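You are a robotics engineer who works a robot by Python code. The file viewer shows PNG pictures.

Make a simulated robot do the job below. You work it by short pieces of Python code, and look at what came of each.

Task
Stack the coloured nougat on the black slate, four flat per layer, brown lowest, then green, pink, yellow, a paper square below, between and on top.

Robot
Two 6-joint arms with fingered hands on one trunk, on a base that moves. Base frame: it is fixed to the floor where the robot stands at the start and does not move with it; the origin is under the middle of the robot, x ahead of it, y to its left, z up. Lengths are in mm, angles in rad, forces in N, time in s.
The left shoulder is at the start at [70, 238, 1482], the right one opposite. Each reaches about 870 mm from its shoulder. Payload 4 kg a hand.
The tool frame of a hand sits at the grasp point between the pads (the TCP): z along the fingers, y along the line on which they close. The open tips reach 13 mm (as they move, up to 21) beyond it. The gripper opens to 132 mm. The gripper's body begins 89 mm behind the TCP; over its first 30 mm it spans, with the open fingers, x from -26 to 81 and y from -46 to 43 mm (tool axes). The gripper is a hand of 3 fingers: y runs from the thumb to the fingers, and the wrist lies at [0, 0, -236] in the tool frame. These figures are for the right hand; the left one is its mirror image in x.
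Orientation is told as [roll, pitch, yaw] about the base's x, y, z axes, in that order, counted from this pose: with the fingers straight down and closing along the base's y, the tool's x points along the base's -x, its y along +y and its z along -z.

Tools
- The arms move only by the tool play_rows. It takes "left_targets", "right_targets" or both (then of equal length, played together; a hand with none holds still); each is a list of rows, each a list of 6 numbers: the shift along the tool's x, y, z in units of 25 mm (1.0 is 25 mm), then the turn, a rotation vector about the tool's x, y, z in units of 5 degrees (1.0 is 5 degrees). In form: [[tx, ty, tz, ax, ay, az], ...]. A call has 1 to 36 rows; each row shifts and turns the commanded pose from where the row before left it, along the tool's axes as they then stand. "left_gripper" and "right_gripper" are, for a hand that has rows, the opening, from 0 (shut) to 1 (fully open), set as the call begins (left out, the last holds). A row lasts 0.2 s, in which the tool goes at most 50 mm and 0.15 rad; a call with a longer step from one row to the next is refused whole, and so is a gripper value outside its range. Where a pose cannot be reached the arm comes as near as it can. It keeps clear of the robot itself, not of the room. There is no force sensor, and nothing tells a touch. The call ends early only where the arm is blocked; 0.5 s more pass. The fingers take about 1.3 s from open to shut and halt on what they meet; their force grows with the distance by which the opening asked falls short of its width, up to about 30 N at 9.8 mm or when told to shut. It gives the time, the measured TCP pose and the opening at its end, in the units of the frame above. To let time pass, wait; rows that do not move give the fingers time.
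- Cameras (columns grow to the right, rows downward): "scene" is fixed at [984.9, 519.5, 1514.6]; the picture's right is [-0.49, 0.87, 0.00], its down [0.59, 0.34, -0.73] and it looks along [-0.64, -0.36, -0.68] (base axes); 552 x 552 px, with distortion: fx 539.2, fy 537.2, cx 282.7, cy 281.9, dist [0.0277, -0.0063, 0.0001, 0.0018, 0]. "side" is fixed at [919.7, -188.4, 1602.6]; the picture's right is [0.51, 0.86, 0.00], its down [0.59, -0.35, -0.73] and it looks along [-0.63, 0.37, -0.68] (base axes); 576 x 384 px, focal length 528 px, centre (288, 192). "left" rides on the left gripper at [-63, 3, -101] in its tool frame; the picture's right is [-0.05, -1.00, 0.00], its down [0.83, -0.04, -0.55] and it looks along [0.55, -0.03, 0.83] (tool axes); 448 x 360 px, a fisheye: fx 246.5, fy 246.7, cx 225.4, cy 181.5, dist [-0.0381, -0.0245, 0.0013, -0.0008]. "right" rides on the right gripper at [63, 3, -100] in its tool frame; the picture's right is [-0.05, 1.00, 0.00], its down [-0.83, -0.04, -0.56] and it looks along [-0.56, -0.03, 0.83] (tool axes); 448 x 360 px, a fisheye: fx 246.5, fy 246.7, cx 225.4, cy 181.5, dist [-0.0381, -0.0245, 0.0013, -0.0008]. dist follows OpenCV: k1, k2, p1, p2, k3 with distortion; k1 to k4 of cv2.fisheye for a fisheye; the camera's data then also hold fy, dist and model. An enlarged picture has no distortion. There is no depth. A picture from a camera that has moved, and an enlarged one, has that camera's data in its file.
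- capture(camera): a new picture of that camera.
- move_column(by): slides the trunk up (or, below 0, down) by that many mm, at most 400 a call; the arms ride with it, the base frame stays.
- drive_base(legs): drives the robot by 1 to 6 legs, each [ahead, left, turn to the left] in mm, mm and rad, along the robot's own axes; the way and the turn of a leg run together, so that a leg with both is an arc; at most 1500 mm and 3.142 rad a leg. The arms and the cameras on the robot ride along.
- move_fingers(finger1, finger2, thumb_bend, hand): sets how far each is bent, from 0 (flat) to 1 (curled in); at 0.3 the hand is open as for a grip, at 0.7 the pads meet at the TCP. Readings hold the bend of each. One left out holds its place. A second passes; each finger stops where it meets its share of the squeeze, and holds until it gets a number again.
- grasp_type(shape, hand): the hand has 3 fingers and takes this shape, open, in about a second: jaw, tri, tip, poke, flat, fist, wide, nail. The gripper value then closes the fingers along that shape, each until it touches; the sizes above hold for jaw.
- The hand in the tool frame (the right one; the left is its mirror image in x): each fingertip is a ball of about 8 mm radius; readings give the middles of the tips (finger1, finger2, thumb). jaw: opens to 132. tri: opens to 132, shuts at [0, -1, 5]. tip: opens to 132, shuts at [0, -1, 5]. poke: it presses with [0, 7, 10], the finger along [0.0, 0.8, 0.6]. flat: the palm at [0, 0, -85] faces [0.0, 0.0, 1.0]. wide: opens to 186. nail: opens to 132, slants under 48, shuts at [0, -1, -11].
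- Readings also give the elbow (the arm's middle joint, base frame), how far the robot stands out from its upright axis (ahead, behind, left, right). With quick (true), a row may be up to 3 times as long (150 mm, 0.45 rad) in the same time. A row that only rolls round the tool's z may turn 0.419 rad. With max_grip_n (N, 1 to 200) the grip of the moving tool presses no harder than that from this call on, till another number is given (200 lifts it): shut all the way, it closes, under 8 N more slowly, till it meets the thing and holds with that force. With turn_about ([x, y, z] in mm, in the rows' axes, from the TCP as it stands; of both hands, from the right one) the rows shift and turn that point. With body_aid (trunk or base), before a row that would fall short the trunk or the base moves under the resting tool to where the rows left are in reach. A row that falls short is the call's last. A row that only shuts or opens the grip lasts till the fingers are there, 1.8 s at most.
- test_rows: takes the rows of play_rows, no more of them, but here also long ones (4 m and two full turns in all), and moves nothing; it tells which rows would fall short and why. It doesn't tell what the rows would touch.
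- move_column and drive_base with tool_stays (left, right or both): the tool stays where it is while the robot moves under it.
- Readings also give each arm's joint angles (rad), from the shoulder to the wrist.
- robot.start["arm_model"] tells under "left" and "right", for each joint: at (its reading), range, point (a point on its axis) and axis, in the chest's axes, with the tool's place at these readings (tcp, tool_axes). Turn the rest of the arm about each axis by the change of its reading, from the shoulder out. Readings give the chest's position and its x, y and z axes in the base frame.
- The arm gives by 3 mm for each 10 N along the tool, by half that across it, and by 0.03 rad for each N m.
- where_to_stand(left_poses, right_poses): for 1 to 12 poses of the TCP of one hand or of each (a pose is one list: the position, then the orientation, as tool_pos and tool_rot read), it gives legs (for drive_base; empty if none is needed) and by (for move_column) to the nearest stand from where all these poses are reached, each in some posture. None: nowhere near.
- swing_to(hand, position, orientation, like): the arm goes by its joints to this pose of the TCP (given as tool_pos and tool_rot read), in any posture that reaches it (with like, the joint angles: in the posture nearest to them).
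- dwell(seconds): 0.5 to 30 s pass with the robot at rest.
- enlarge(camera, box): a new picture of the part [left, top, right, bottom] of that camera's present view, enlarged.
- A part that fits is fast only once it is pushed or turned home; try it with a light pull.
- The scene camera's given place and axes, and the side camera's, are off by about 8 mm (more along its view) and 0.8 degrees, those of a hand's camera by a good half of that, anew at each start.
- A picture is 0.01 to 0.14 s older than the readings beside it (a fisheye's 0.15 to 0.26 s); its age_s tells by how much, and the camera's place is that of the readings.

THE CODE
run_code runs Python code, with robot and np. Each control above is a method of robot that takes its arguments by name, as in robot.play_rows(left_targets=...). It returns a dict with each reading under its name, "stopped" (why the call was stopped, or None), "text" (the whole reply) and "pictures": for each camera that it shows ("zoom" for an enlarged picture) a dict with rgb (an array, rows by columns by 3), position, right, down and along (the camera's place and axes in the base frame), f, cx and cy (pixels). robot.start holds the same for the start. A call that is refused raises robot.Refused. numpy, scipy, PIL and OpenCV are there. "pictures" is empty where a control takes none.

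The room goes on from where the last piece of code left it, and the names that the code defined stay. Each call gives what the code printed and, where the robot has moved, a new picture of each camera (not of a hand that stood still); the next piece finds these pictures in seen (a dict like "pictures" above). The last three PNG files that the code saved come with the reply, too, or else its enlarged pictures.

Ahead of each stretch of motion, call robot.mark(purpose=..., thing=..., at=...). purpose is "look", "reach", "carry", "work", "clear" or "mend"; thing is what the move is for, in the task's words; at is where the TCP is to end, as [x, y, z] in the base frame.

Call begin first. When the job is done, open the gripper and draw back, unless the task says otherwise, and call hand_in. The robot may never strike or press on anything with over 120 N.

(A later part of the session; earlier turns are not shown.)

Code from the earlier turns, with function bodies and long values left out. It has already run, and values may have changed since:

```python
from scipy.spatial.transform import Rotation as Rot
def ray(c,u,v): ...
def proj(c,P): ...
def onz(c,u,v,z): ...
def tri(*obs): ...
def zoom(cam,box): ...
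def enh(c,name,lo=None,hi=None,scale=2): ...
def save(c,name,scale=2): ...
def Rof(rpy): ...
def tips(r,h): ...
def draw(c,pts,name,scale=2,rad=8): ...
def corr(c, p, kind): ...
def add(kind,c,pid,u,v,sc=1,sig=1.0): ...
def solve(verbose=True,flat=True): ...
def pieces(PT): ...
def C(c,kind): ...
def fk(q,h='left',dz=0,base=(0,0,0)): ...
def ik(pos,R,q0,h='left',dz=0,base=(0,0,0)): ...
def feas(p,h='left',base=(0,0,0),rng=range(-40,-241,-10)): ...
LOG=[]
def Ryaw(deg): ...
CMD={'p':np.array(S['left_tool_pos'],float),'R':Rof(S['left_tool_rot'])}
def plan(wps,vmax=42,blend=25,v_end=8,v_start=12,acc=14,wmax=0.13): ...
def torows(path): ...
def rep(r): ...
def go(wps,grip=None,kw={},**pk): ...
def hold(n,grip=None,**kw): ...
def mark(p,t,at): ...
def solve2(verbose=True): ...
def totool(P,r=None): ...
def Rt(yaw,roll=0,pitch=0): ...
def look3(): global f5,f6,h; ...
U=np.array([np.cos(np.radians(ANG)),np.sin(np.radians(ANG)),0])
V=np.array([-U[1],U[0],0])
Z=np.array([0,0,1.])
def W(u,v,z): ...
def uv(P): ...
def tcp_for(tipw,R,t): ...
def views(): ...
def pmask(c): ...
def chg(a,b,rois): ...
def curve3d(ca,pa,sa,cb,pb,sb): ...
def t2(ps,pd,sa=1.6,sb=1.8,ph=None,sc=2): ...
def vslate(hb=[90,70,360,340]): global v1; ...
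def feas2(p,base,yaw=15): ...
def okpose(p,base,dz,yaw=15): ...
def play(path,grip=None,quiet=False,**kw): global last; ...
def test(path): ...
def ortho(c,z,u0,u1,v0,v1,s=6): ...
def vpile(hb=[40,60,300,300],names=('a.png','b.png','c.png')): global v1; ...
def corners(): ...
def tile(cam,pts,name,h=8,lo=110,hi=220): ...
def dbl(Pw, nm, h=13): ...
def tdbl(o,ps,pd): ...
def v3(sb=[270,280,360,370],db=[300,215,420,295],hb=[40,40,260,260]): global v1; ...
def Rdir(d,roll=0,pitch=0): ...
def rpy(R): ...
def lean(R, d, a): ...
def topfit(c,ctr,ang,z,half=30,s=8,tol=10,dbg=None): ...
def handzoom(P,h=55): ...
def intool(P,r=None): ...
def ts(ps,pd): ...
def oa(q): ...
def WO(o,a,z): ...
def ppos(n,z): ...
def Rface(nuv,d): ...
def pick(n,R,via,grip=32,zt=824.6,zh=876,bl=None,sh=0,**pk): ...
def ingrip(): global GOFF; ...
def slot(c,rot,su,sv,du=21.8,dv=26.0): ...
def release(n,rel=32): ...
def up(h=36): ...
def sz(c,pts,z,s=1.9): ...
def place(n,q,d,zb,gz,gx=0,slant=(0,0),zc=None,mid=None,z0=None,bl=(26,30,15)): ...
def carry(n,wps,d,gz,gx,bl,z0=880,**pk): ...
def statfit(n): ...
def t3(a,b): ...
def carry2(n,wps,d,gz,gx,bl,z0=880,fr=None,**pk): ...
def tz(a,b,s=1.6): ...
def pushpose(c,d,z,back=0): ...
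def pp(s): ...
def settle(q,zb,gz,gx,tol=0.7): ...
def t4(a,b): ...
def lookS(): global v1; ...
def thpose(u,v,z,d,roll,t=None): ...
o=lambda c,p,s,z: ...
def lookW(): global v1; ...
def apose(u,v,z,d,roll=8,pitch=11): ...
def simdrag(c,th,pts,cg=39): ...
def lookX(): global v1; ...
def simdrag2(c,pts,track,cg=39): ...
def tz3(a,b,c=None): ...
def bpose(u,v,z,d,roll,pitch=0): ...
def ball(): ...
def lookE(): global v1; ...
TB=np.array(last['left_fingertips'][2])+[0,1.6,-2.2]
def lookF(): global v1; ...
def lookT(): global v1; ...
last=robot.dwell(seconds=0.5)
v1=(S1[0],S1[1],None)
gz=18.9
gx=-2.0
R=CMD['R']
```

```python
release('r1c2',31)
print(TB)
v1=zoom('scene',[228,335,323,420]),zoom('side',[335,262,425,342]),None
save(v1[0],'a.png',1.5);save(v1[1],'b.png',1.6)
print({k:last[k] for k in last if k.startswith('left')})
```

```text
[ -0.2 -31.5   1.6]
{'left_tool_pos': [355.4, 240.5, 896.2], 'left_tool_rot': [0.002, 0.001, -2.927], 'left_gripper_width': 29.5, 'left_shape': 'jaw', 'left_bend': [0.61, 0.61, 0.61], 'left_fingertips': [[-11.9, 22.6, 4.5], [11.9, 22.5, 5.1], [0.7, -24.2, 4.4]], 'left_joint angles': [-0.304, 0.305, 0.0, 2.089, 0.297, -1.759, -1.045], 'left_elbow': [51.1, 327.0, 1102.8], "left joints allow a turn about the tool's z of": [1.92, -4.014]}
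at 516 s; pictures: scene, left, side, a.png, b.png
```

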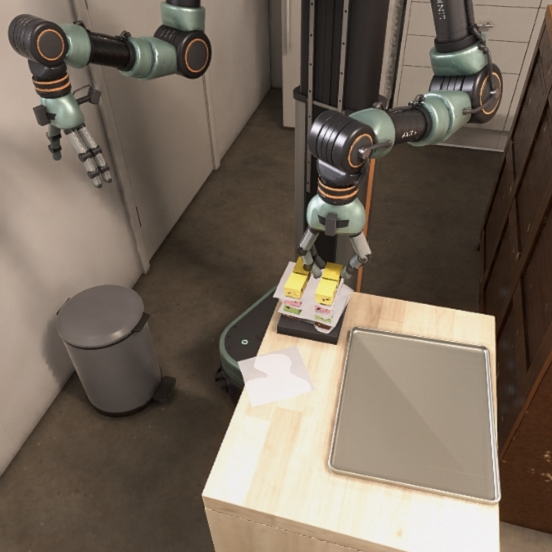

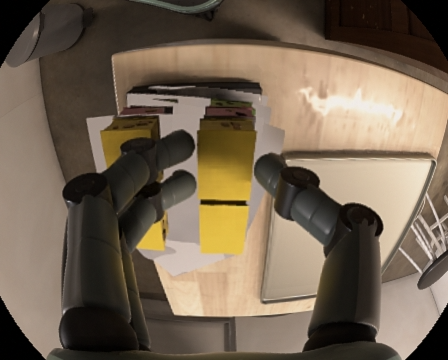

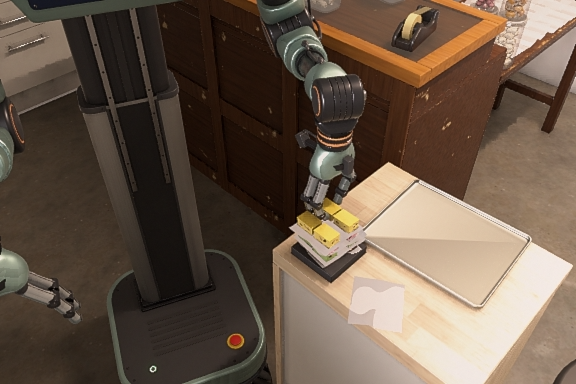

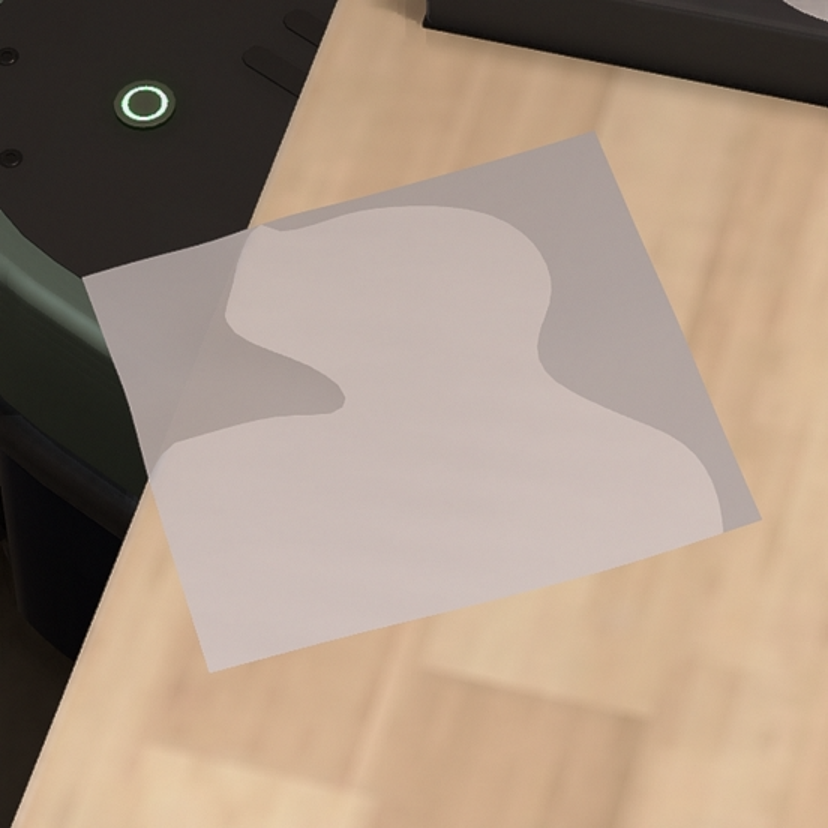

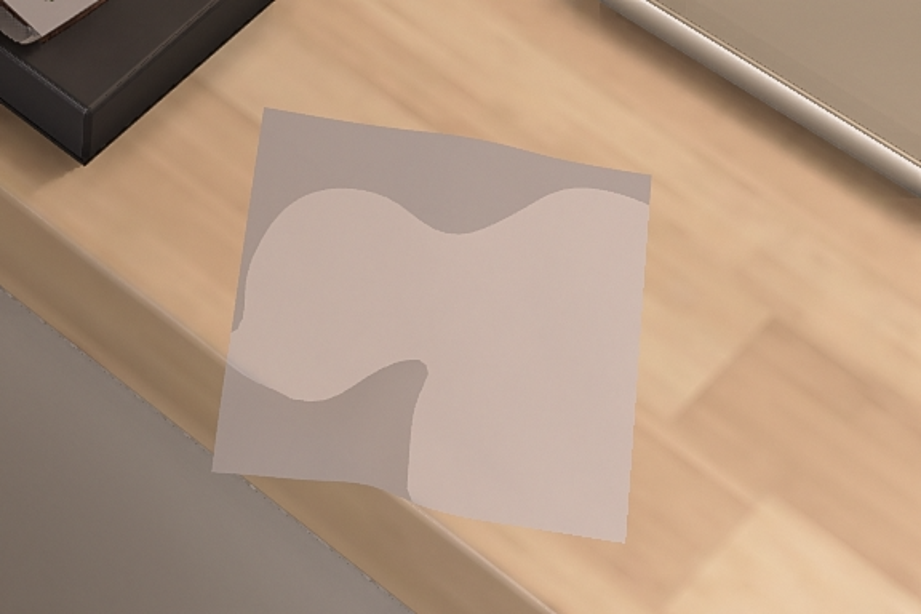

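```python
cO=t3((82,277),(212,471));cN=t3((596,131),(264,107));cI=t3((762,519),(651,175));cF=t3((210,672),(625,542))
Bc=np.array([cO,cN,cI,cF]);print(Bc.mean(0),[round(np.linalg.norm(Bc[i]-Bc[(i+1)%4]),1) for i in range(4)],[round(np.degrees(np.arctan2(*(Bc[(i+1)%4]-Bc[i])[1::-1])),1) for i in range(4)])
cs=C(v1[0],'scene');print(o(cs,(337,0),1.5,803),o(cs,(250,228),1.5,803),o(cs,(148,478),1.5,803),o(cs,(13,826),1.5,803))
print(len(LOG))
for i in range(len(LOG)-75,len(LOG)):
    r=LOG[i];R_=Rof(r['left_tool_rot']);T=tips(r,'left')
    dd=np.degrees(np.arctan2(R_[:,1]@V,R_[:,1]@U));roll=np.degrees(np.arcsin(-R_[2,1]))
    print(i,r.get('time'),uv(r['left_tool_pos']).round(0),round(dd),round(roll),r['left_bend'],uv(T).round(0).tolist())
```

```text
0]]
182 None [-157.   69.  884.] -7 0 [0.62, 0.62, 0.62] [[-137.0, 55.0, 879.0], [-134.0, 79.0, 879.0], [-177.0, 71.0, 881.0]]
183 None [-164.   77.  888.] -3 0 [0.62, 0.62, 0.62] [[-143.0, 64.0, 883.0], [-141.0, 88.0, 883.0], [-184.0, 78.0, 885.0]]
184 None [-141.  -24.  879.] -93 0 [0.62, 0.62, 0.62] [[-154.0, -45.0, 874.0], [-130.0, -47.0, 873.0], [-140.0, -4.0, 876.0]]
185 None [-141.  -25.  878.] -93 0 [0.62, 0.62, 0.62] [[-153.0, -46.0, 873.0], [-129.0, -47.0, 872.0], [-140.0, -5.0, 874.0]]
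186 None [-141.  -25.  878.] -93 0 [0.61, 0.61, 0.6] [[-154.0, -47.0, 873.0], [-130.0, -49.0, 873.0], [-139.0, -0.0, 874.0]]
187 None [-89. 119. 826.] -91 0 [0.61, 0.61, 0.6] [[-102.0, 95.0, 821.0], [-78.0, 96.0, 821.0], [-89.0, 143.0, 821.0]]
188 None [-90. 119. 826.] -91 0 [0.63, 0.63, 0.62] [[-101.0, 99.0, 821.0], [-78.0, 99.0, 820.0], [-90.0, 141.0, 823.0]]
189 None [-187.  -24.  882.] -92 0 [0.63, 0.63, 0.62] [[-199.0, -43.0, 878.0], [-175.0, -44.0, 877.0], [-186.0, -2.0, 879.0]]
190 None [-184.  -23.  880.] -92 0 [0.63, 0.63, 0.62] [[-196.0, -43.0, 875.0], [-172.0, -44.0, 875.0], [-183.0, -2.0, 877.0]]
191 None [-185.  -24.  878.] -92 0 [0.61, 0.6, 0.6] [[-198.0, -47.0, 873.0], [-174.0, -48.0, 873.0], [-184.0, 1.0, 874.0]]
192 None [ 83. 119. 824.] -89 0 [0.61, 0.6, 0.59] [[71.0, 95.0, 819.0], [95.0, 95.0, 819.0], [83.0, 144.0, 819.0]]
193 None [ 83. 119. 824.] -89 0 [0.63, 0.63, 0.62] [[71.0, 98.0, 818.0], [95.0, 100.0, 819.0], [82.0, 140.0, 821.0]]
194 None [-135.   26.  880.] -93 0 [0.63, 0.63, 0.62] [[-148.0, 6.0, 874.0], [-124.0, 6.0, 874.0], [-134.0, 47.0, 875.0]]
195 None [-136.   25.  878.] -93 0 [0.63, 0.63, 0.62] [[-149.0, 5.0, 873.0], [-125.0, 5.0, 873.0], [-134.0, 47.0, 874.0]]
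196 None [-136.   25.  878.] -93 0 [0.61, 0.61, 0.61] [[-150.0, 3.0, 873.0], [-125.0, 2.0, 874.0], [-135.0, 49.0, 874.0]]
197 None [ 80. 218. 825.] -88 0 [0.61, 0.61, 0.61] [[68.0, 195.0, 820.0], [94.0, 195.0, 820.0], [80.0, 243.0, 820.0]]
198 None [ 79. 219. 824.] -88 0 [0.63, 0.63, 0.62] [[67.0, 199.0, 819.0], [92.0, 200.0, 819.0], [78.0, 240.0, 822.0]]
199 None [-180.   27.  882.] -93 0 [0.63, 0.63, 0.62] [[-193.0, 8.0, 877.0], [-168.0, 7.0, 877.0], [-178.0, 48.0, 880.0]]
200 None [-180.   28.  880.] -93 0 [0.63, 0.63, 0.62] [[-193.0, 9.0, 875.0], [-168.0, 8.0, 875.0], [-178.0, 49.0, 878.0]]
201 None [-180.   30.  880.] -93 0 [0.61, 0.61, 0.6] [[-193.0, 7.0, 874.0], [-169.0, 7.0, 874.0], [-179.0, 54.0, 875.0]]
202 None [-14. -44. 842.] 135 -4 [0.61, 0.61, 0.6] [[-22.0, -19.0, 839.0], [-39.0, -37.0, 839.0], [3.0, -61.0, 837.0]]
203 None [-12. -45. 819.] 135 -6 [0.69, 0.69, 0.52] [[-11.0, -29.0, 815.0], [-29.0, -47.0, 815.0], [15.0, -73.0, 811.0]]
204 None [ -5. -51. 824.] 135 -16 [0.69, 0.69, 0.57] [[-4.0, -35.0, 822.0], [-22.0, -52.0, 822.0], [15.0, -71.0, 811.0]]
205 None [ -9. -46. 822.] 135 -16 [0.69, 0.69, 0.54] [[-8.0, -29.0, 820.0], [-26.0, -47.0, 820.0], [13.0, -67.0, 810.0]]
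206 None [-12. -44. 822.] 135 -16 [0.69, 0.69, 0.58] [[-11.0, -28.0, 820.0], [-29.0, -46.0, 820.0], [7.0, -64.0, 811.0]]
207 None [-13. -43. 820.] 135 -7 [0.69, 0.69, 0.56] [[-12.0, -27.0, 817.0], [-30.0, -45.0, 817.0], [8.0, -65.0, 813.0]]
208 None [ -0. -41. 823.] 140 -20 [0.69, 0.69, 0.61] [[-1.0, -24.0, 822.0], [-17.0, -43.0, 822.0], [16.0, -54.0, 812.0]]
209 None [  6. -61. 824.] 135 -11 [0.69, 0.69, 0.61] [[7.0, -45.0, 821.0], [-11.0, -62.0, 821.0], [22.0, -77.0, 816.0]]
210 None [ -9.  22. 821.] 137 8 [0.69, 0.69, 0.61] [[-8.0, 36.0, 812.0], [-26.0, 19.0, 817.0], [8.0, 5.0, 820.0]]
211 None [ -8.  21. 818.] 137 8 [0.69, 0.69, 0.61] [[-7.0, 35.0, 810.0], [-25.0, 18.0, 814.0], [9.0, 4.0, 818.0]]
212 None [ 20.  25. 818.] 137 8 [0.68, 0.69, 0.61] [[19.0, 40.0, 809.0], [3.0, 22.0, 815.0], [37.0, 8.0, 818.0]]
213 None [ 28. -13. 820.] 137 8 [0.67, 0.69, 0.61] [[27.0, 2.0, 810.0], [12.0, -16.0, 816.0], [45.0, -30.0, 819.0]]
214 None [ 27. -13. 827.] 136 8 [0.66, 0.69, 0.61] [[26.0, 4.0, 816.0], [10.0, -16.0, 823.0], [44.0, -30.0, 826.0]]
215 None [  5. -69. 820.] 122 -19 [0.6, 0.61, 0.61] [[3.0, -42.0, 822.0], [-17.0, -54.0, 824.0], [17.0, -87.0, 807.0]]
216 None [-11. -55. 829.] 122 -19 [0.6, 0.61, 0.61] [[-14.0, -27.0, 831.0], [-33.0, -40.0, 833.0], [1.0, -73.0, 816.0]]
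217 None [-10. -59. 825.] 114 -12 [0.55, 0.56, 0.56] [[-12.0, -24.0, 825.0], [-34.0, -35.0, 826.0], [3.0, -88.0, 814.0]]
218 None [-16. -57. 816.] 108 -9 [0.55, 0.56, 0.56] [[-14.0, -22.0, 815.0], [-38.0, -30.0, 816.0], [-6.0, -87.0, 808.0]]
219 None [-16. -56. 813.] 108 -9 [0.55, 0.56, 0.56] [[-14.0, -21.0, 811.0], [-38.0, -30.0, 813.0], [-6.0, -87.0, 804.0]]
220 None [-16. -57. 812.] 108 -11 [0.64, 0.64, 0.56] [[-10.0, -35.0, 811.0], [-34.0, -42.0, 811.0], [-6.0, -87.0, 803.0]]
221 None [-18. -56. 816.] 108 -3 [0.66, 0.7, 0.56] [[-12.0, -39.0, 812.0], [-32.0, -52.0, 811.0], [-8.0, -88.0, 811.0]]
222 None [-17. -43. 848.] 108 -14 [0.75, 0.75, 0.68] [[-6.0, -40.0, 849.0], [-28.0, -46.0, 849.0], [-14.0, -54.0, 841.0]]
223 None [-145.   20.  906.] -99 -14 [0.75, 0.75, 0.68] [[-156.0, 22.0, 906.0], [-133.0, 19.0, 907.0], [-143.0, 32.0, 898.0]]
224 None [-139.   17.  894.] -98 -3 [0.75, 0.75, 0.68] [[-151.0, 19.0, 894.0], [-127.0, 16.0, 895.0], [-137.0, 30.0, 889.0]]
225 None [-140.   28.  891.] -98 -3 [0.73, 0.73, 0.45] [[-152.0, 27.0, 889.0], [-129.0, 24.0, 889.0], [-132.0, 79.0, 885.0]]
226 None [-135.   33.  921.] -98 -3 [0.73, 0.73, 0.45] [[-146.0, 32.0, 919.0], [-124.0, 28.0, 919.0], [-127.0, 84.0, 915.0]]
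227 None [ 21. 113. 824.] -90 0 [0.61, 0.6, 0.6] [[8.0, 89.0, 819.0], [33.0, 89.0, 819.0], [21.0, 138.0, 820.0]]
228 None [ 21. 112. 824.] -90 0 [0.63, 0.63, 0.62] [[9.0, 92.0, 819.0], [33.0, 92.0, 819.0], [22.0, 134.0, 821.0]]
229 None [-142.  -23.  900.] -93 0 [0.63, 0.63, 0.63] [[-155.0, -43.0, 896.0], [-131.0, -44.0, 895.0], [-141.0, -0.0, 896.0]]
230 None [-141.  -27.  897.] -93 0 [0.63, 0.63, 0.62] [[-154.0, -47.0, 892.0], [-129.0, -48.0, 892.0], [-139.0, -4.0, 892.0]]
231 None [-141.  -26.  897.] -93 0 [0.61, 0.6, 0.61] [[-154.0, -49.0, 892.0], [-130.0, -51.0, 891.0], [-139.0, -2.0, 893.0]]
232 None [ 17. 213. 824.] -88 0 [0.61, 0.6, 0.61] [[6.0, 188.0, 818.0], [30.0, 189.0, 818.0], [17.0, 238.0, 820.0]]
233 None [ 17. 213. 824.] -88 0 [0.63, 0.63, 0.62] [[6.0, 191.0, 819.0], [30.0, 194.0, 819.0], [17.0, 234.0, 820.0]]
234 None [-183.  -23.  899.] -92 0 [0.63, 0.63, 0.62] [[-197.0, -43.0, 895.0], [-172.0, -43.0, 894.0], [-182.0, -2.0, 895.0]]
235 None [-182.  -24.  897.] -92 0 [0.63, 0.63, 0.62] [[-196.0, -43.0, 892.0], [-171.0, -44.0, 892.0], [-181.0, -3.0, 893.0]]
236 None [-182.  -24.  897.] -92 0 [0.61, 0.61, 0.61] [[-195.0, -47.0, 892.0], [-170.0, -48.0, 892.0], [-181.0, -0.0, 893.0]]
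237 None [-57. 258. 824.] -167 0 [0.61, 0.61, 0.6] [[-83.0, 265.0, 819.0], [-78.0, 241.0, 819.0], [-33.0, 264.0, 819.0]]
238 None [-57. 258. 824.] -167 0 [0.63, 0.63, 0.62] [[-79.0, 265.0, 819.0], [-75.0, 243.0, 820.0], [-36.0, 264.0, 822.0]]
239 None [-138.    8.  920.] -92 0 [0.63, 0.63, 0.62] [[-150.0, -11.0, 915.0], [-127.0, -14.0, 916.0], [-137.0, 29.0, 917.0]]
240 None [-136.   24.  901.] -92 0 [0.63, 0.63, 0.62] [[-148.0, 6.0, 896.0], [-125.0, 3.0, 897.0], [-135.0, 46.0, 899.0]]
241 None [-133.   25.  897.] -92 0 [0.63, 0.63, 0.62] [[-146.0, 6.0, 892.0], [-123.0, 4.0, 893.0], [-133.0, 46.0, 895.0]]
242 None [-134.   25.  898.] -92 0 [0.61, 0.61, 0.61] [[-147.0, 3.0, 892.0], [-122.0, 2.0, 892.0], [-132.0, 49.0, 894.0]]
243 None [-43. 213. 824.] -89 0 [0.6, 0.6, 0.6] [[-55.0, 189.0, 820.0], [-32.0, 189.0, 820.0], [-43.0, 238.0, 820.0]]
244 None [-44. 213. 825.] -89 0 [0.63, 0.63, 0.62] [[-56.0, 192.0, 820.0], [-31.0, 194.0, 820.0], [-44.0, 233.0, 821.0]]
245 None [-181.   28.  902.] -92 0 [0.63, 0.63, 0.63] [[-194.0, 7.0, 898.0], [-170.0, 7.0, 898.0], [-180.0, 48.0, 898.0]]
246 None [-180.   27.  896.] -92 0 [0.63, 0.63, 0.63] [[-193.0, 7.0, 891.0], [-169.0, 7.0, 892.0], [-179.0, 47.0, 892.0]]
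247 None [-180.   27.  896.] -92 0 [0.61, 0.61, 0.61] [[-193.0, 5.0, 892.0], [-169.0, 4.0, 891.0], [-178.0, 51.0, 892.0]]
at 516 s; pictures: none, as the robot has not moved
```

```python
print(Bc.round(1).tolist());print(Bc.mean(0),[round(float(np.linalg.norm(Bc[i]-Bc[(i+1)%4])),1) for i in range(4)],[round(float(np.degrees(np.arctan2(*(Bc[(i+1)%4]-Bc[i])[1::-1]))),1) for i in range(4)])
print(o(cs,(337,0),1.5,803),o(cs,(250,228),1.5,803),o(cs,(148,478),1.5,803),o(cs,(13,826),1.5,803))
for i in (217,218,220,221,222,223,224,225): print(i,LOG[i]['left_fingertips'],LOG[i]['left_gripper_width'])
```

```text
[[-24.5, -95.5, 802.7], [-80.1, -10.1, 806.7], [-1.6, 40.5, 805.1], [53.0, -45.3, 803.6]]
[-13.3 -27.6 804.5] [102.0, 93.5, 101.7, 92.4] [123.1, 32.8, -57.5, -147.0]
[-103.0, -69.0, 803.0] [-43.5, -68.4, 803.0] [16.3, -68.9, 803.0] [90.4, -68.4, 803.0]
217 [[-12.6, 32.2, 6.5], [12.5, 31.6, 4.8], [-0.2, -33.1, 3.8]] 47.0
218 [[-12.6, 32.2, 6.5], [12.5, 31.6, 4.8], [-0.2, -33.1, 3.8]] 47.1
220 [[-11.9, 17.8, 5.2], [12.6, 19.0, 4.5], [-0.2, -33.1, 3.8]] 37.4
221 [[-11.6, 14.3, 4.6], [12.1, 8.5, 5.4], [-0.2, -33.1, 3.8]] 33.3
222 [[-11.7, -0.3, -0.6], [11.2, 0.1, -0.5], [-0.1, -13.5, 4.4]] 2.9
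223 [[-11.7, -0.3, -0.6], [11.8, -0.9, -1.5], [-0.1, -13.5, 4.4]] 2.8
224 [[-11.7, -0.3, -0.6], [11.8, -0.9, -1.5], [-0.1, -13.5, 4.4]] 2.8
225 [[-11.4, 2.3, 1.7], [11.5, 2.4, 1.4], [0.4, -52.3, 3.1]] 40.1
at 516 s; pictures: none, as the robot has not moved
```

```python
from scipy.optimize import least_squares
def mkfk(h):
    M=robot.start['arm_model'][h];at=np.array(M['at']);pts=np.array(M['point']);ax=np.array(M['axis']);tcp=np.array(M['tcp']);TA=np.array(M['tool_axes']).T
    def fk(q,cp,cR):
        R=np.eye(3);t=np.zeros(3)
        for i in range(7):
            if i==2: continue
            a=ax[i]/np.linalg.norm(ax[i]);Ri=Rot.from_rotvec(a*(q[i]-at[i])).as_matrix()
            t=t+R@(pts[i]-Ri@pts[i]);R=R@Ri
        return cp+cR@(R@tcp+t),cR@R@TA
    return fk,np.array(M['range'])
FK={h:mkfk(h) for h in ('left','right')}
cp=np.array(last['chest position']);cR=np.array(last['chest axes']).T
for h in FK:
    p,R_=FK[h][0](last[h+'_joint angles'],cp,cR);print(h,p,last[h+'_tool_pos'],Rot.from_matrix(R_@Rof(last[h+'_tool_rot']).T).magnitude(),last[h+'_joint angles'])
print(FK['right'][1])
IDX=[0,1,3,4,5,6]
def ik(h,p,R,q0,dz=0):
    fk,rg=FK[h];q=np.array(q0,float)
    def f(x):
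        q[IDX]=x;a,b=fk(q,cp+Z*dz,cR);return np.concatenate([a-p,200*Rot.from_matrix(b@R.T).as_rotvec()])
    lo,hi=rg[IDX,0]+.02,rg[IDX,1]-.02
    s=least_squares(f,np.clip(q[IDX],lo+1e-3,hi-1e-3),bounds=(lo,hi));q[IDX]=s.x
    return q.copy(),np.linalg.norm(s.fun)
TB=np.array([0,-20.,2.5])
q0=last['left_joint angles']
for dz in (0,-80):
  for d in (33,48,63,78):
    q=list(q0);q[6]=q0[6]+np.radians(d+92)*(1);out=[]
    best=None
    for s in (1,-1):
        q=list(q0);q[6]=q0[6]+s*np.radians(d+92)
        r=ik('left',*bpose(-21,-79.5,794,d,0),q,dz)
        if best is None or r[1]<best[1]: best=r
    q=best[0]
    for roll in (-15,-25,-35,-45,-55,-65):
        q,e=ik('left',*bpose(-21,-79.5,794,d,roll),q,dz);out.append((roll,round(e),round(q[3],2),round(q[5],2)))
    print(dz,d,[tuple(float(y) for y in x) for x in out])
```

```text
left [353.2 240.  897.2] [355.4, 240.5, 896.2] 0.0025048008856429498 [-0.304, 0.305, 0.0, 2.089, 0.297, -1.759, -1.045]
right [ 377.4 -303.5  951.6] [379.6, -303.0, 950.8] 0.0009403065167711059 [0.099, 0.0, 0.0, 1.895, -0.002, -1.995, -1.571]
[[-1.2  3. ]
 [-0.4  2.6]
 [ 0.   0. ]
 [ 0.   2.5]
 [-2.9  2.9]
 [-2.   2. ]
 [-3.   3. ]]
0 33 [(-15.0, 0.0, 1.19, -1.31), (-25.0, 0.0, 1.24, -1.21), (-35.0, 0.0, 1.23, -1.11), (-45.0, 0.0, 1.16, -1.03), (-55.0, 0.0, 1.03, -1.0), (-65.0, 0.0, 0.82, -1.05)]
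0 48 [(-15.0, 0.0, 1.14, -1.36), (-25.0, 0.0, 1.14, -1.3), (-35.0, 0.0, 1.08, -1.25), (-45.0, 0.0, 0.96, -1.21), (-55.0, 0.0, 0.75, -1.23), (-65.0, 1.0, 0.19, -1.31)]
0 63 [(-15.0, 0.0, 1.08, -1.41), (-25.0, 0.0, 1.02, -1.39), (-35.0, 0.0, 0.9, -1.37), (-45.0, 0.0, 0.67, -1.36), (-55.0, 5.0, 0.19, -1.35), (-65.0, 24.0, 0.19, -1.4)]
0 78 [(-15.0, 0.0, 1.02, -1.46), (-25.0, 0.0, 0.89, -1.46), (-35.0, 0.0, 0.65, -1.45), (-45.0, 6.0, 0.19, -1.38), (-55.0, 26.0, 0.19, -1.44), (-65.0, 47.0, 0.19, -1.49)]
-80 33 [(-15.0, 0.0, 1.48, -1.56), (-25.0, 0.0, 1.53, -1.45), (-35.0, 0.0, 1.53, -1.3), (-45.0, 0.0, 1.49, -1.16), (-55.0, 0.0, 1.41, -1.06), (-65.0, 0.0, 1.29, -1.03)]
-80 48 [(-15.0, 0.0, 1.43, -1.61), (-25.0, 0.0, 1.44, -1.53), (-35.0, 0.0, 1.41, -1.44), (-45.0, 0.0, 1.33, -1.35), (-55.0, 0.0, 1.21, -1.31), (-65.0, 0.0, 1.04, -1.33)]
-80 63 [(-15.0, 0.0, 1.38, -1.67), (-25.0, 0.0, 1.34, -1.62), (-35.0, 0.0, 1.26, -1.57), (-45.0, 0.0, 1.13, -1.54), (-55.0, 0.0, 0.95, -1.54), (-65.0, 0.0, 0.66, -1.58)]
-80 78 [(-15.0, 0.0, 1.33, -1.72), (-25.0, 0.0, 1.24, -1.71), (-35.0, 0.0, 1.1, -1.7), (-45.0, 0.0, 0.9, -1.69), (-55.0, 0.0, 0.56, -1.69), (-65.0, 13.0, 0.19, -1.68)]
at 516 s; pictures: none, as the robot has not moved
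```

```python
for dz in (0,-50):
  for d in (-63,-71,-85,19):
    best=None
    for s in (1,-1):
        q=list(q0);q[6]=q0[6]+s*np.radians(d+92)
        r=ik('left',*bpose(-198.5,51 if d<0 else -40,890,d,0),q,dz)
        if best is None or r[1]<best[1]: best=r
    q=best[0];out=[]
    for roll in (-15,-35,-45,-55,-65):
        q,e=ik('left',*bpose(-198.5,51 if d<0 else -40,890,d,roll),q,dz);out.append((roll,round(e),q[IDX].round(1).tolist()))
    print(dz,d,out[2:])
v3([285,235,355,305],[295,170,385,245],[100,20,350,270])
```

```text
0 -63 [(-45, 0, [-0.9, 1.0, 2.0, 1.3, -0.3, -0.8]), (-55, 0, [-0.9, 0.9, 1.9, 2.3, -0.3, -1.9]), (-65, 0, [-0.9, 0.8, 1.8, 2.7, -0.5, -2.3])]
0 -71 [(-45, 0, [-0.9, 1.0, 2.0, 1.6, -0.4, -1.2]), (-55, 0, [-0.9, 0.9, 1.9, 2.3, -0.4, -1.9]), (-65, 0, [-0.8, 0.8, 1.7, 2.6, -0.6, -2.2])]
0 -85 [(-45, 0, [-0.8, 1.0, 1.9, 1.8, -0.6, -1.5]), (-55, 0, [-0.7, 0.9, 1.8, 2.1, -0.7, -1.9]), (-65, 0, [-0.7, 0.8, 1.6, 2.3, -0.9, -2.1])]
0 19 [(-45, 34, [-0.7, -0.4, 2.1, -0.7, -0.8, 0.7]), (-55, 42, [-0.7, -0.4, 2.0, -1.1, -0.5, 1.1]), (-65, 43, [-0.7, -0.4, 1.8, -2.0, -0.5, 1.9])]
-50 -63 [(-45, 10, [-1.1, 1.4, 2.2, -0.9, -0.2, 1.7]), (-55, 6, [-1.1, 1.3, 2.1, -2.3, -0.2, 3.0]), (-65, 19, [-1.1, 1.2, 2.0, -2.4, -0.3, 3.0])]
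-50 -71 [(-45, 11, [-1.1, 1.5, 2.1, 1.4, 0.1, -0.6]), (-55, 4, [-1.1, 1.4, 2.0, 0.5, 0.3, 0.2]), (-65, 0, [-1.0, 1.1, 1.9, 0.0, 0.5, 0.5])]
-50 -85 [(-45, 7, [-1.1, 1.5, 2.0, 2.8, -0.2, -2.2]), (-55, 2, [-1.0, 1.4, 1.9, 2.8, -0.5, -2.3]), (-65, 0, [-0.9, 1.1, 1.8, 2.7, -0.7, -2.2])]
-50 19 [(-45, 46, [-0.7, -0.4, 2.3, -0.5, -0.9, 0.5]), (-55, 57, [-0.8, -0.4, 2.2, -0.8, -0.5, 0.7]), (-65, 60, [-0.8, -0.4, 2.0, -1.7, -0.3, 1.6])]
at 516 s; pictures: a.png, b.png, c.png
```

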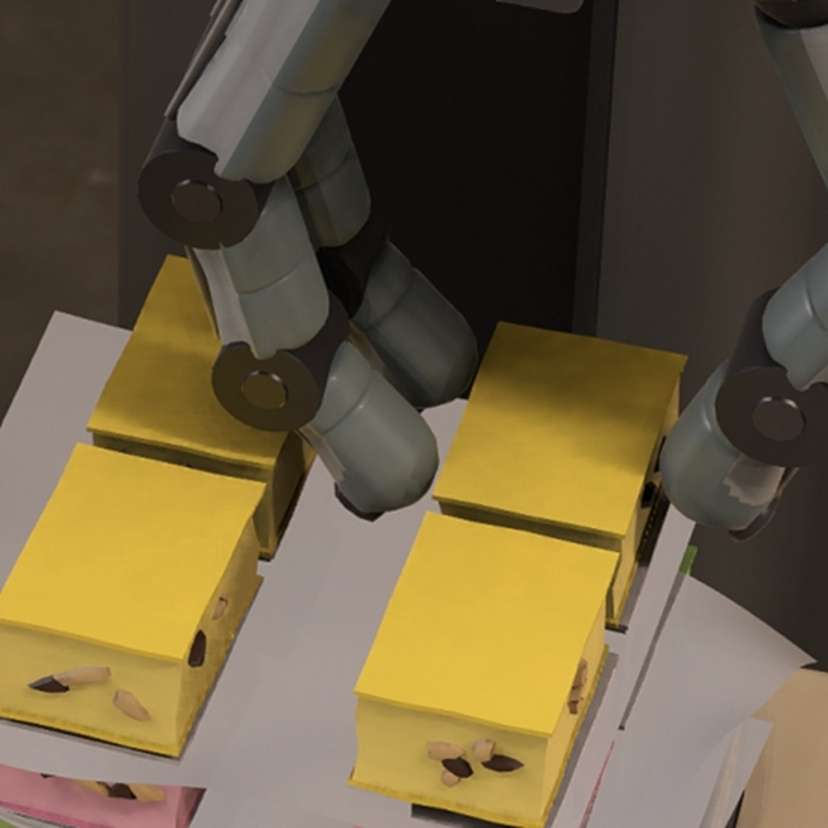

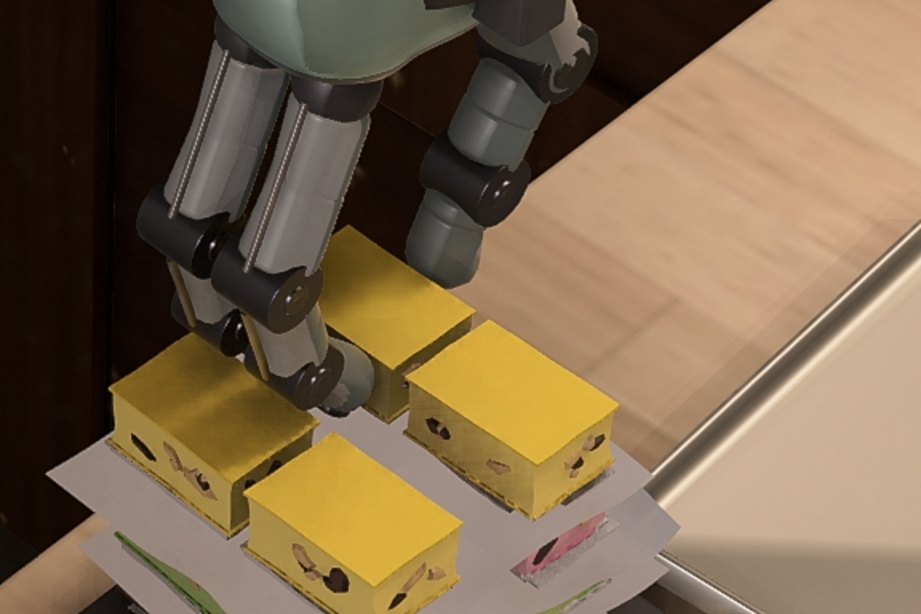

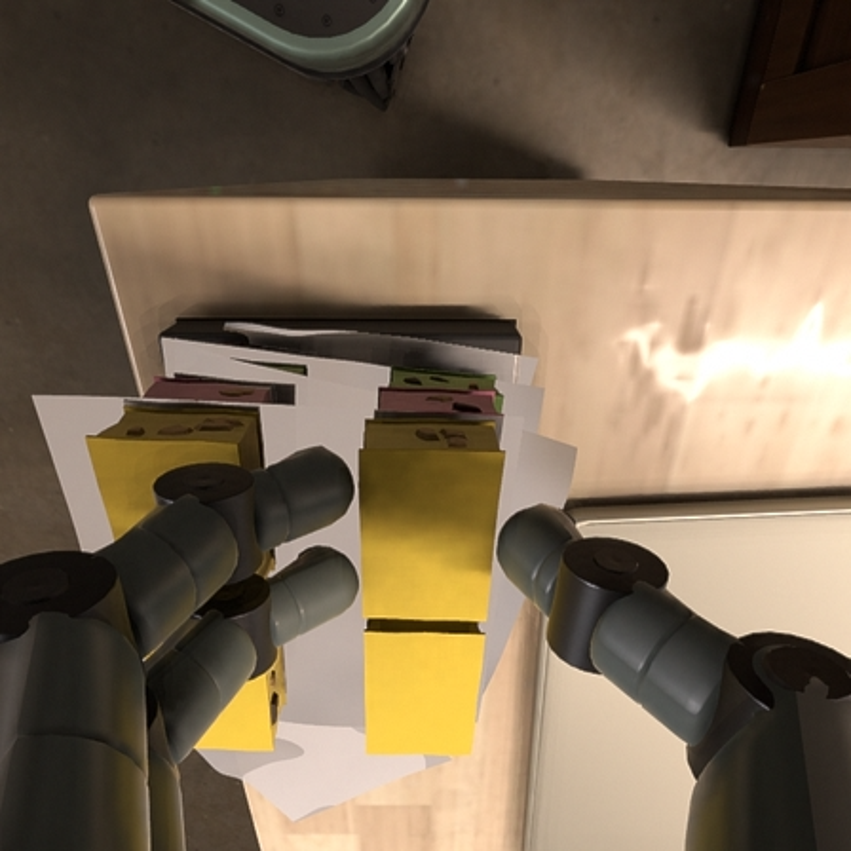

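```python
def it(q): return (Rof(last['left_tool_rot']).T@(W(*q)-np.array(last['left_tool_pos']))).round(1)
print('f2 distal',it(t3((264,388),(322,380))));print('f2 mid',it(t3((197,200),(295,298))));print('th distal',it(t3((778,417),(508,192))))
print(last['left_fingertips'])
print('yNL');t3((433,497),(397,368));t3((626,535),(476,311));t3((688,355),(348,225))
v3([315,265,365,335],[310,190,380,260],[200,60,330,200])
```

```text
[-162.8  -12.7  908.5] [np.float64(0.0), np.float64(0.0)]
f2 distal [ 19.   39.1 -12.2]
[-163.5  -22.7  940.4] [np.float64(0.2), np.float64(0.2)]
f2 mid [ 18.7  49.2 -44.1]
[-169.6   58.7  913.1] [np.float64(0.1), np.float64(0.1)]
th distal [  9.2 -31.9 -17. ]
[[-11.9, 22.6, 4.5], [11.9, 22.5, 5.1], [0.7, -24.2, 4.4]]
yNL
[-161.5   12.3  894.7] [np.float64(0.1), np.float64(0.1)]
[-161.5   39.9  893.6] [np.float64(0.0), np.float64(0.0)]
[-201.9   41.   893. ] [np.float64(0.1), np.float64(0.1)]
at 516 s; pictures: a.png, b.png, c.png
```

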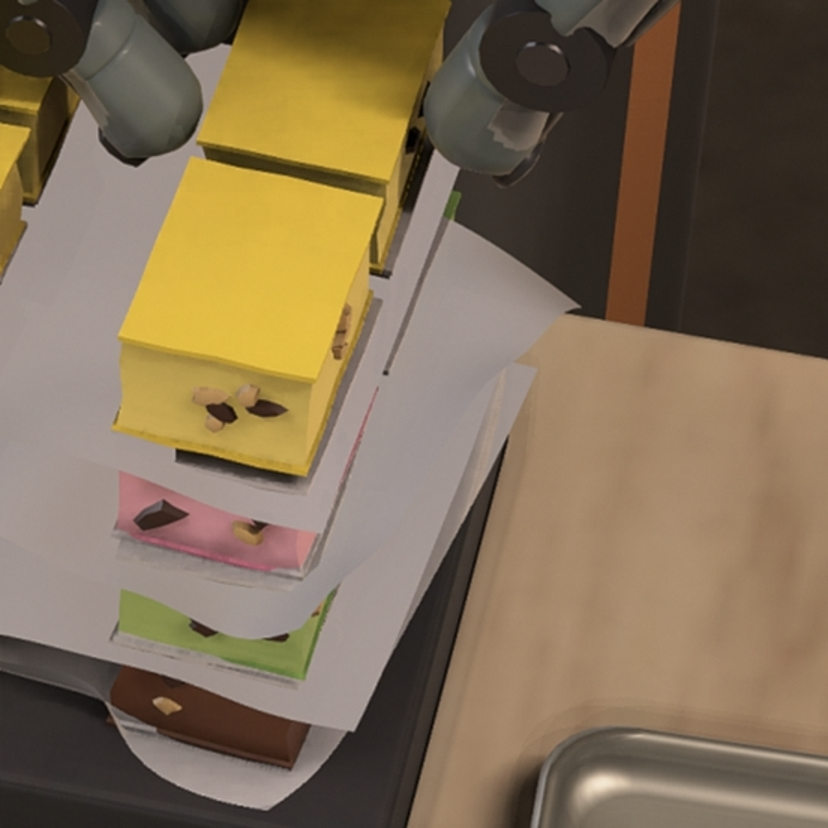

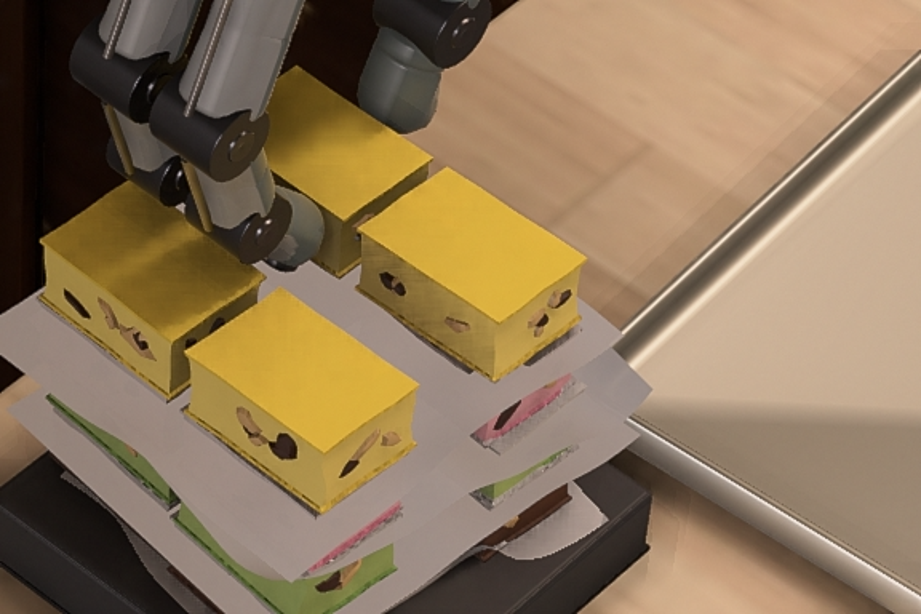

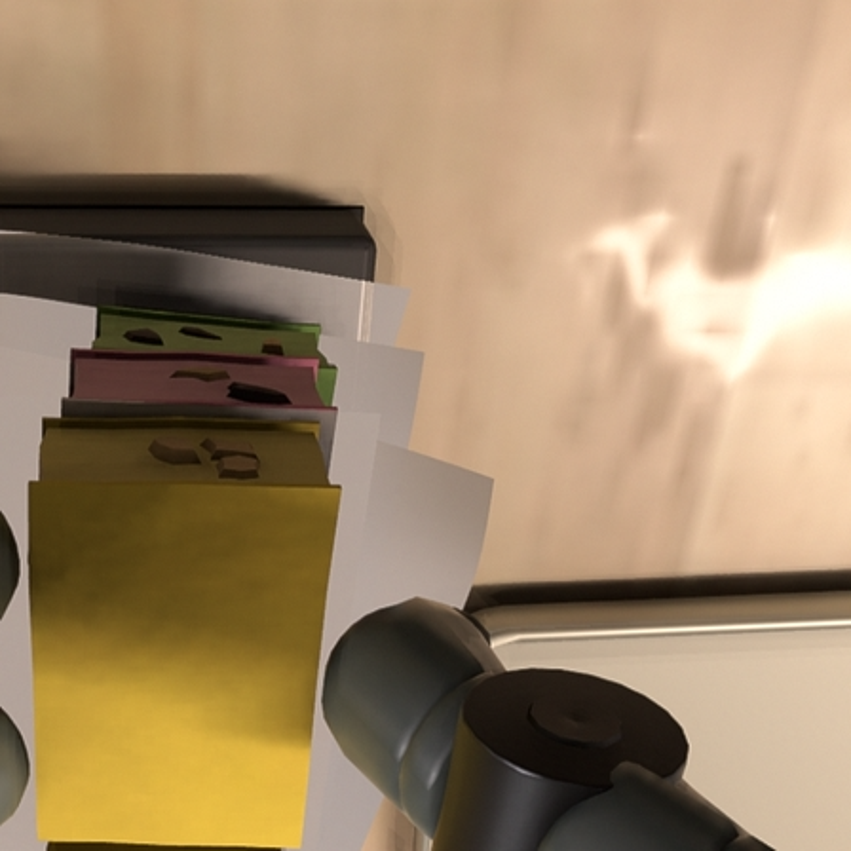

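```python
TB=np.array([-0.1,-11.9,2.2])
DP,RP=50,-52
e33=np.array([np.cos(np.radians(33)),np.sin(np.radians(33))]);e123=np.array([-e33[1],e33[0]]);ed=np.array([np.cos(np.radians(DP)),np.sin(np.radians(DP))])
Pg=cO[:2]+8*e33+13.5*e123;print(Pg)
def handpts():
    P=[]
    for x in (-12,12):
        P+=[((x,26,5),9),((x,42,-12),10),((x,51,-44),11),((x,35,-85),12)]
    P+=[((0,-28,4),10),((0,-34,-17),11),((0,-50,-48),12),((0,-35,-85),13)]
    for x in (-81,26):
        for y in (-46,43):
            for z in (-89,-119): P.append(((x,y,z),3))
    P+=[((-63,3,-101),22),((0,0,-170),45),((0,0,-236),55)]
    return np.array([p for p,r in P],float),np.array([r for p,r in P],float)
HP,HR=handpts()
def boxd(Q,lo,hi): return np.linalg.norm(np.maximum(np.maximum(np.array(lo)-Q,Q-np.array(hi)),0),axis=1)
def clear(path):
    out=[]
    for p,R in path:
        Q=uv(p+HP@R.T);out.append((uv(p).round().tolist(),round(float((boxd(Q,[-210,-60,800],[-108,48,896])-HR).min())),round(float((boxd(Q,[-300,-68.7,0],[400,400,803])-HR).min()))))
    return out
pre=Pg-32*ed
wp=[up(34),(W(-115,-25,945),Rdir(-22,-14)),(W(-62,-100,895),Rdir(30,-40)),bpose(pre[0]-4,pre[1]-4,800,DP,RP),bpose(Pg[0],Pg[1],797,DP,RP)]
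path=plan(wp,blend=[16,45,45,16],v_start=7,v_end=4,wmax=0.145)
print(len(path),test(path))
for c in clear(path): print(c)
```

```text
[-25.2 -79.9]
24 left hand would fall short: row 15, 16, 17, 18, 19, 20, 21 (row 15: the arm would meet the robot's body; short by 16.0 mm and 0.14 rad; no clear posture reaches the last pose from here; it does with the base 0.0 mm ahead and -100.0 to the left; it does with the tool turned by [-0.471, 0.227, 0.0] rad about the base axes; with body_aid the robot looks for a place from which the rows are in reach)
left fingertips at the last pose, as now bent (base frame): [[552.0, 193.0, 823.0], [531.0, 203.0, 823.0], [529.0, 171.0, 787.0]]
([-179.0, 26.0, 910.0], 0, 93)
([-176.0, 24.0, 927.0], 17, 110)
([-173.0, 21.0, 930.0], 20, 113)
([-167.0, 16.0, 933.0], 22, 115)
([-159.0, 10.0, 935.0], 23, 116)
([-152.0, 5.0, 936.0], 24, 117)
([-144.0, -1.0, 938.0], 24, 117)
([-137.0, -8.0, 939.0], 25, 118)
([-130.0, -14.0, 939.0], 24, 117)
([-123.0, -20.0, 939.0], 23, 116)
([-117.0, -27.0, 938.0], 21, 114)
([-108.0, -37.0, 934.0], 16, 109)
([-100.0, -47.0, 930.0], 10, 103)
([-92.0, -58.0, 923.0], 1, 94)
([-84.0, -69.0, 916.0], 1, 86)
([-77.0, -78.0, 908.0], 16, 78)
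([-71.0, -87.0, 899.0], 29, 70)
([-65.0, -94.0, 888.0], 41, 62)
([-56.0, -101.0, 862.0], 54, 46)
([-51.0, -103.0, 835.0], 50, 36)
([-46.0, -102.0, 817.0], 52, 24)
([-38.0, -94.0, 810.0], 53, 15)
([-27.0, -82.0, 808.0], 48, 14)
([-22.0, -76.0, 808.0], 47, 8)
at 516 s; pictures: scene, side
```

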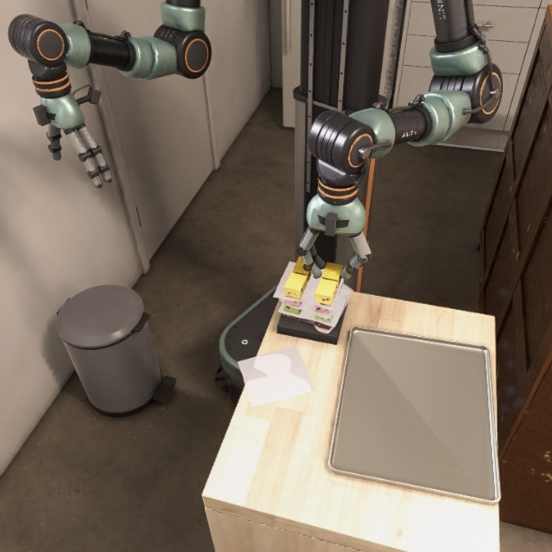

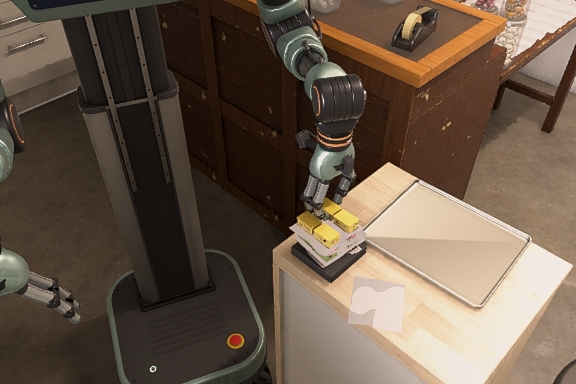

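```python
def rpy(R): return Rot.from_matrix(R@np.diag([-1.,1,-1])).as_euler('xyz').tolist()
def P6(pr): return [float(x) for x in pr[0]]+rpy(pr[1])
print(last['stands out'],last['robot x, y, heading'],[LOG[i]['chest position'] for i in (203,215,222,223,230)])
for d,roll in ((50,-52),(50,-42),(60,-45),(40,-45),(50,-32)):
    ps=[P6(bpose(-25,-80,797,d,roll)),P6(bpose(-45,-103,790,d,roll)),P6(bpose(-25,-75,850,d,roll)),P6(bpose(-198,51,887,d-126,roll)),P6(bpose(-195,45,950,d-126,roll))]
    r=robot.where_to_stand(left_poses=ps);print('L',d,roll,r['text'][:200])
for d,roll in ((78,-52),(95,-52),(110,-52),(110,-42),(120,-42)):
    ps=[P6(bpose(-20,-80,797,d,roll)),P6(bpose(-20,-108,790,d,roll)),P6(bpose(-25,-75,850,d,roll)),P6(bpose(-194,-49,887,d-36,roll)),P6(bpose(-194,-49,950,d-36,roll))]
    r=robot.where_to_stand(right_poses=ps);print('R',d,roll,r['text'][:200])
```

```text
[471.0, 252.0, 397.0, 323.0] [-10.9, 2.2, -0.164] [[-6.7, 0.3, 1401.9], [-5.8, 0.3, 1401.7], [-6.3, -1.2, 1401.5], [-8.0, 2.1, 1400.8], [-7.1, -0.3, 1402.6]]
L 50 -52 legs: [[-75.0, -225.0, 0.0], [0.0, 0.0, 0.262]]
by: -400.0
L 50 -42 legs: None
by: None
L 60 -45 legs: None
by: None
L 40 -45 legs: None
by: None
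L 50 -32 legs: None
by: None
R 78 -52 legs: [[-150.0, -75.0, 0.0], [0.0, 0.0, 1.047]]
by: -400.0
R 95 -52 legs: [[0.0, -300.0, 0.0], [0.0, 0.0, 1.571]]
by: -300.0
R 110 -52 legs: [[0.0, -150.0, 0.0], [0.0, 0.0, 1.047]]
by: -300.0
R 110 -42 legs: [[-75.0, 0.0, 0.0], [0.0, 0.0, 1.047]]
by: -500.0
R 120 -42 legs: [[0.0, -75.0, 0.0], [0.0, 0.0, 1.047]]
by: -200.0
at 516 s; pictures: scene, side
```

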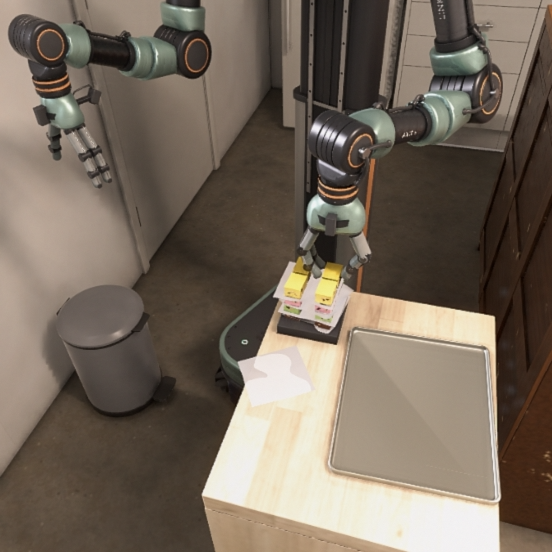

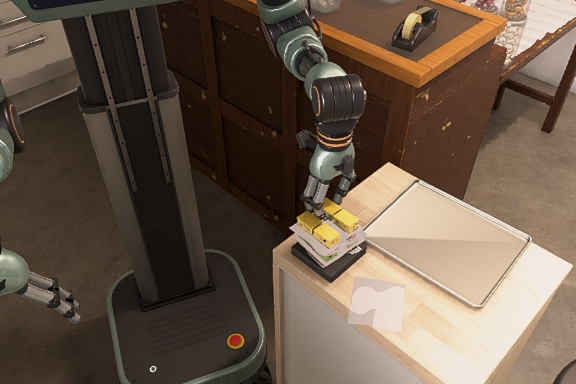

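```python
q=list(q0)
for i,(p,R) in enumerate(path):
    q,e=ik('left',p,R,q)
    if i>10: print(i+1,q[IDX].round(2),round(e,1))
qpick=q.copy()
def tp(d,roll,pitch=0,u=-25,v=-80,z=797):
    wp=[(W(-100,40,945),Rdir(-40)),(W(-25,-60,900),Rdir(d,0)),bpose(u,v,z,d,0),bpose(u,v,z,d,roll,pitch)]
    t=robot.test_rows(left_targets=torows(wp))['text'];return t.split('\n')[0][:110]
for d in (33,50,65,80,100):
    for roll in (-25,-33,-41):
        q,e=ik('left',*bpose(-25,-80,797,d,roll),qpick)
        print(d,roll,q[IDX].round(2),round(e),tp(d,roll))
```

```text
12 [-0.2  0.1  2.1 -0.  -1.6  0.2] 0.0
13 [-0.2 -0.1  2.1 -0.2 -1.5  0.2] 0.0
14 [-0.2 -0.2  2.  -0.4 -1.4  0.3] 0.0
15 [-0.2 -0.3  1.9 -0.5 -1.3  0.5] 0.0
16 [-0.2 -0.3  1.9 -0.7 -1.2  0.6] 0.0
17 [-0.1 -0.4  1.8 -0.8 -1.2  0.8] 0.3
18 [-0.1 -0.4  1.6 -1.  -1.2  1.1] 6.1
19 [ 0.  -0.4  1.4 -1.1 -1.2  1.4] 3.7
20 [ 0.1 -0.4  1.1 -1.3 -1.2  1.6] 0.0
21 [ 0.3 -0.3  0.9 -1.3 -1.3  1.9] 0.0
22 [ 0.3 -0.3  0.8 -1.3 -1.3  1.9] 0.0
23 [ 0.3 -0.3  0.8 -1.3 -1.2  1.9] 0.0
24 [ 0.3 -0.3  0.8 -1.3 -1.2  1.9] 0.0
33 -25 [ 0.2 -0.1  1.3 -0.5 -1.2  1.1] 0 every row is in reach
33 -33 [ 0.1 -0.2  1.2 -0.7 -1.1  1.2] 0 every row is in reach
33 -41 [ 0.1 -0.2  1.2 -0.9 -1.1  1.4] 0 left hand would fall short: row 4 (row 4: the arm would meet the robot's body; short by 2.0 mm and 0.157 rad; 
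50 -25 [ 0.2 -0.1  1.1 -0.6 -1.3  1.4] 0 every row is in reach
50 -33 [ 0.2 -0.2  1.1 -0.8 -1.3  1.5] 0 left hand would fall short: row 4 (row 4: the arm would meet the robot's body; short by 1.0 mm and 0.07 rad; t
50 -41 [ 0.3 -0.2  1.  -1.  -1.2  1.7] 0 left hand would fall short: row 4 (row 4: the arm would meet the robot's body; short by 3.0 mm and 0.209 rad; 
65 -25 [ 0.3 -0.1  1.  -0.6 -1.4  1.7] 0 every row is in reach
65 -33 [ 0.4 -0.2  0.9 -0.8 -1.4  1.8] 0 every row is in reach
65 -41 [ 0.4 -0.2  0.7 -0.9 -1.4  1.9] 0 left hand would fall short: row 4 (row 4: the arm would meet the robot's body; short by 1.0 mm and 0.175 rad; 
80 -25 [ 0.4 -0.1  0.9 -0.5 -1.5  2. ] 0 every row is in reach
80 -33 [ 0.5 -0.2  0.7 -0.7 -1.5  2.1] 0 every row is in reach
80 -41 [ 0.8 -0.2  0.2 -0.8 -1.4  2.3] 2 every row is in reach
100 -25 [ 0.6 -0.1  0.6 -0.4 -1.5  2.3] 0 every row is in reach
100 -33 [ 0.8 -0.1  0.2 -0.5 -1.4  2.5] 6 every row is in reach
100 -41 [ 0.8 -0.1  0.2 -0.6 -1.4  2.5] 23 left hand would fall short: row 4 (row 4: the arm is stretched; short by 2.0 mm and 0.157 rad; the last pose i
at 516 s; pictures: scene, side
```

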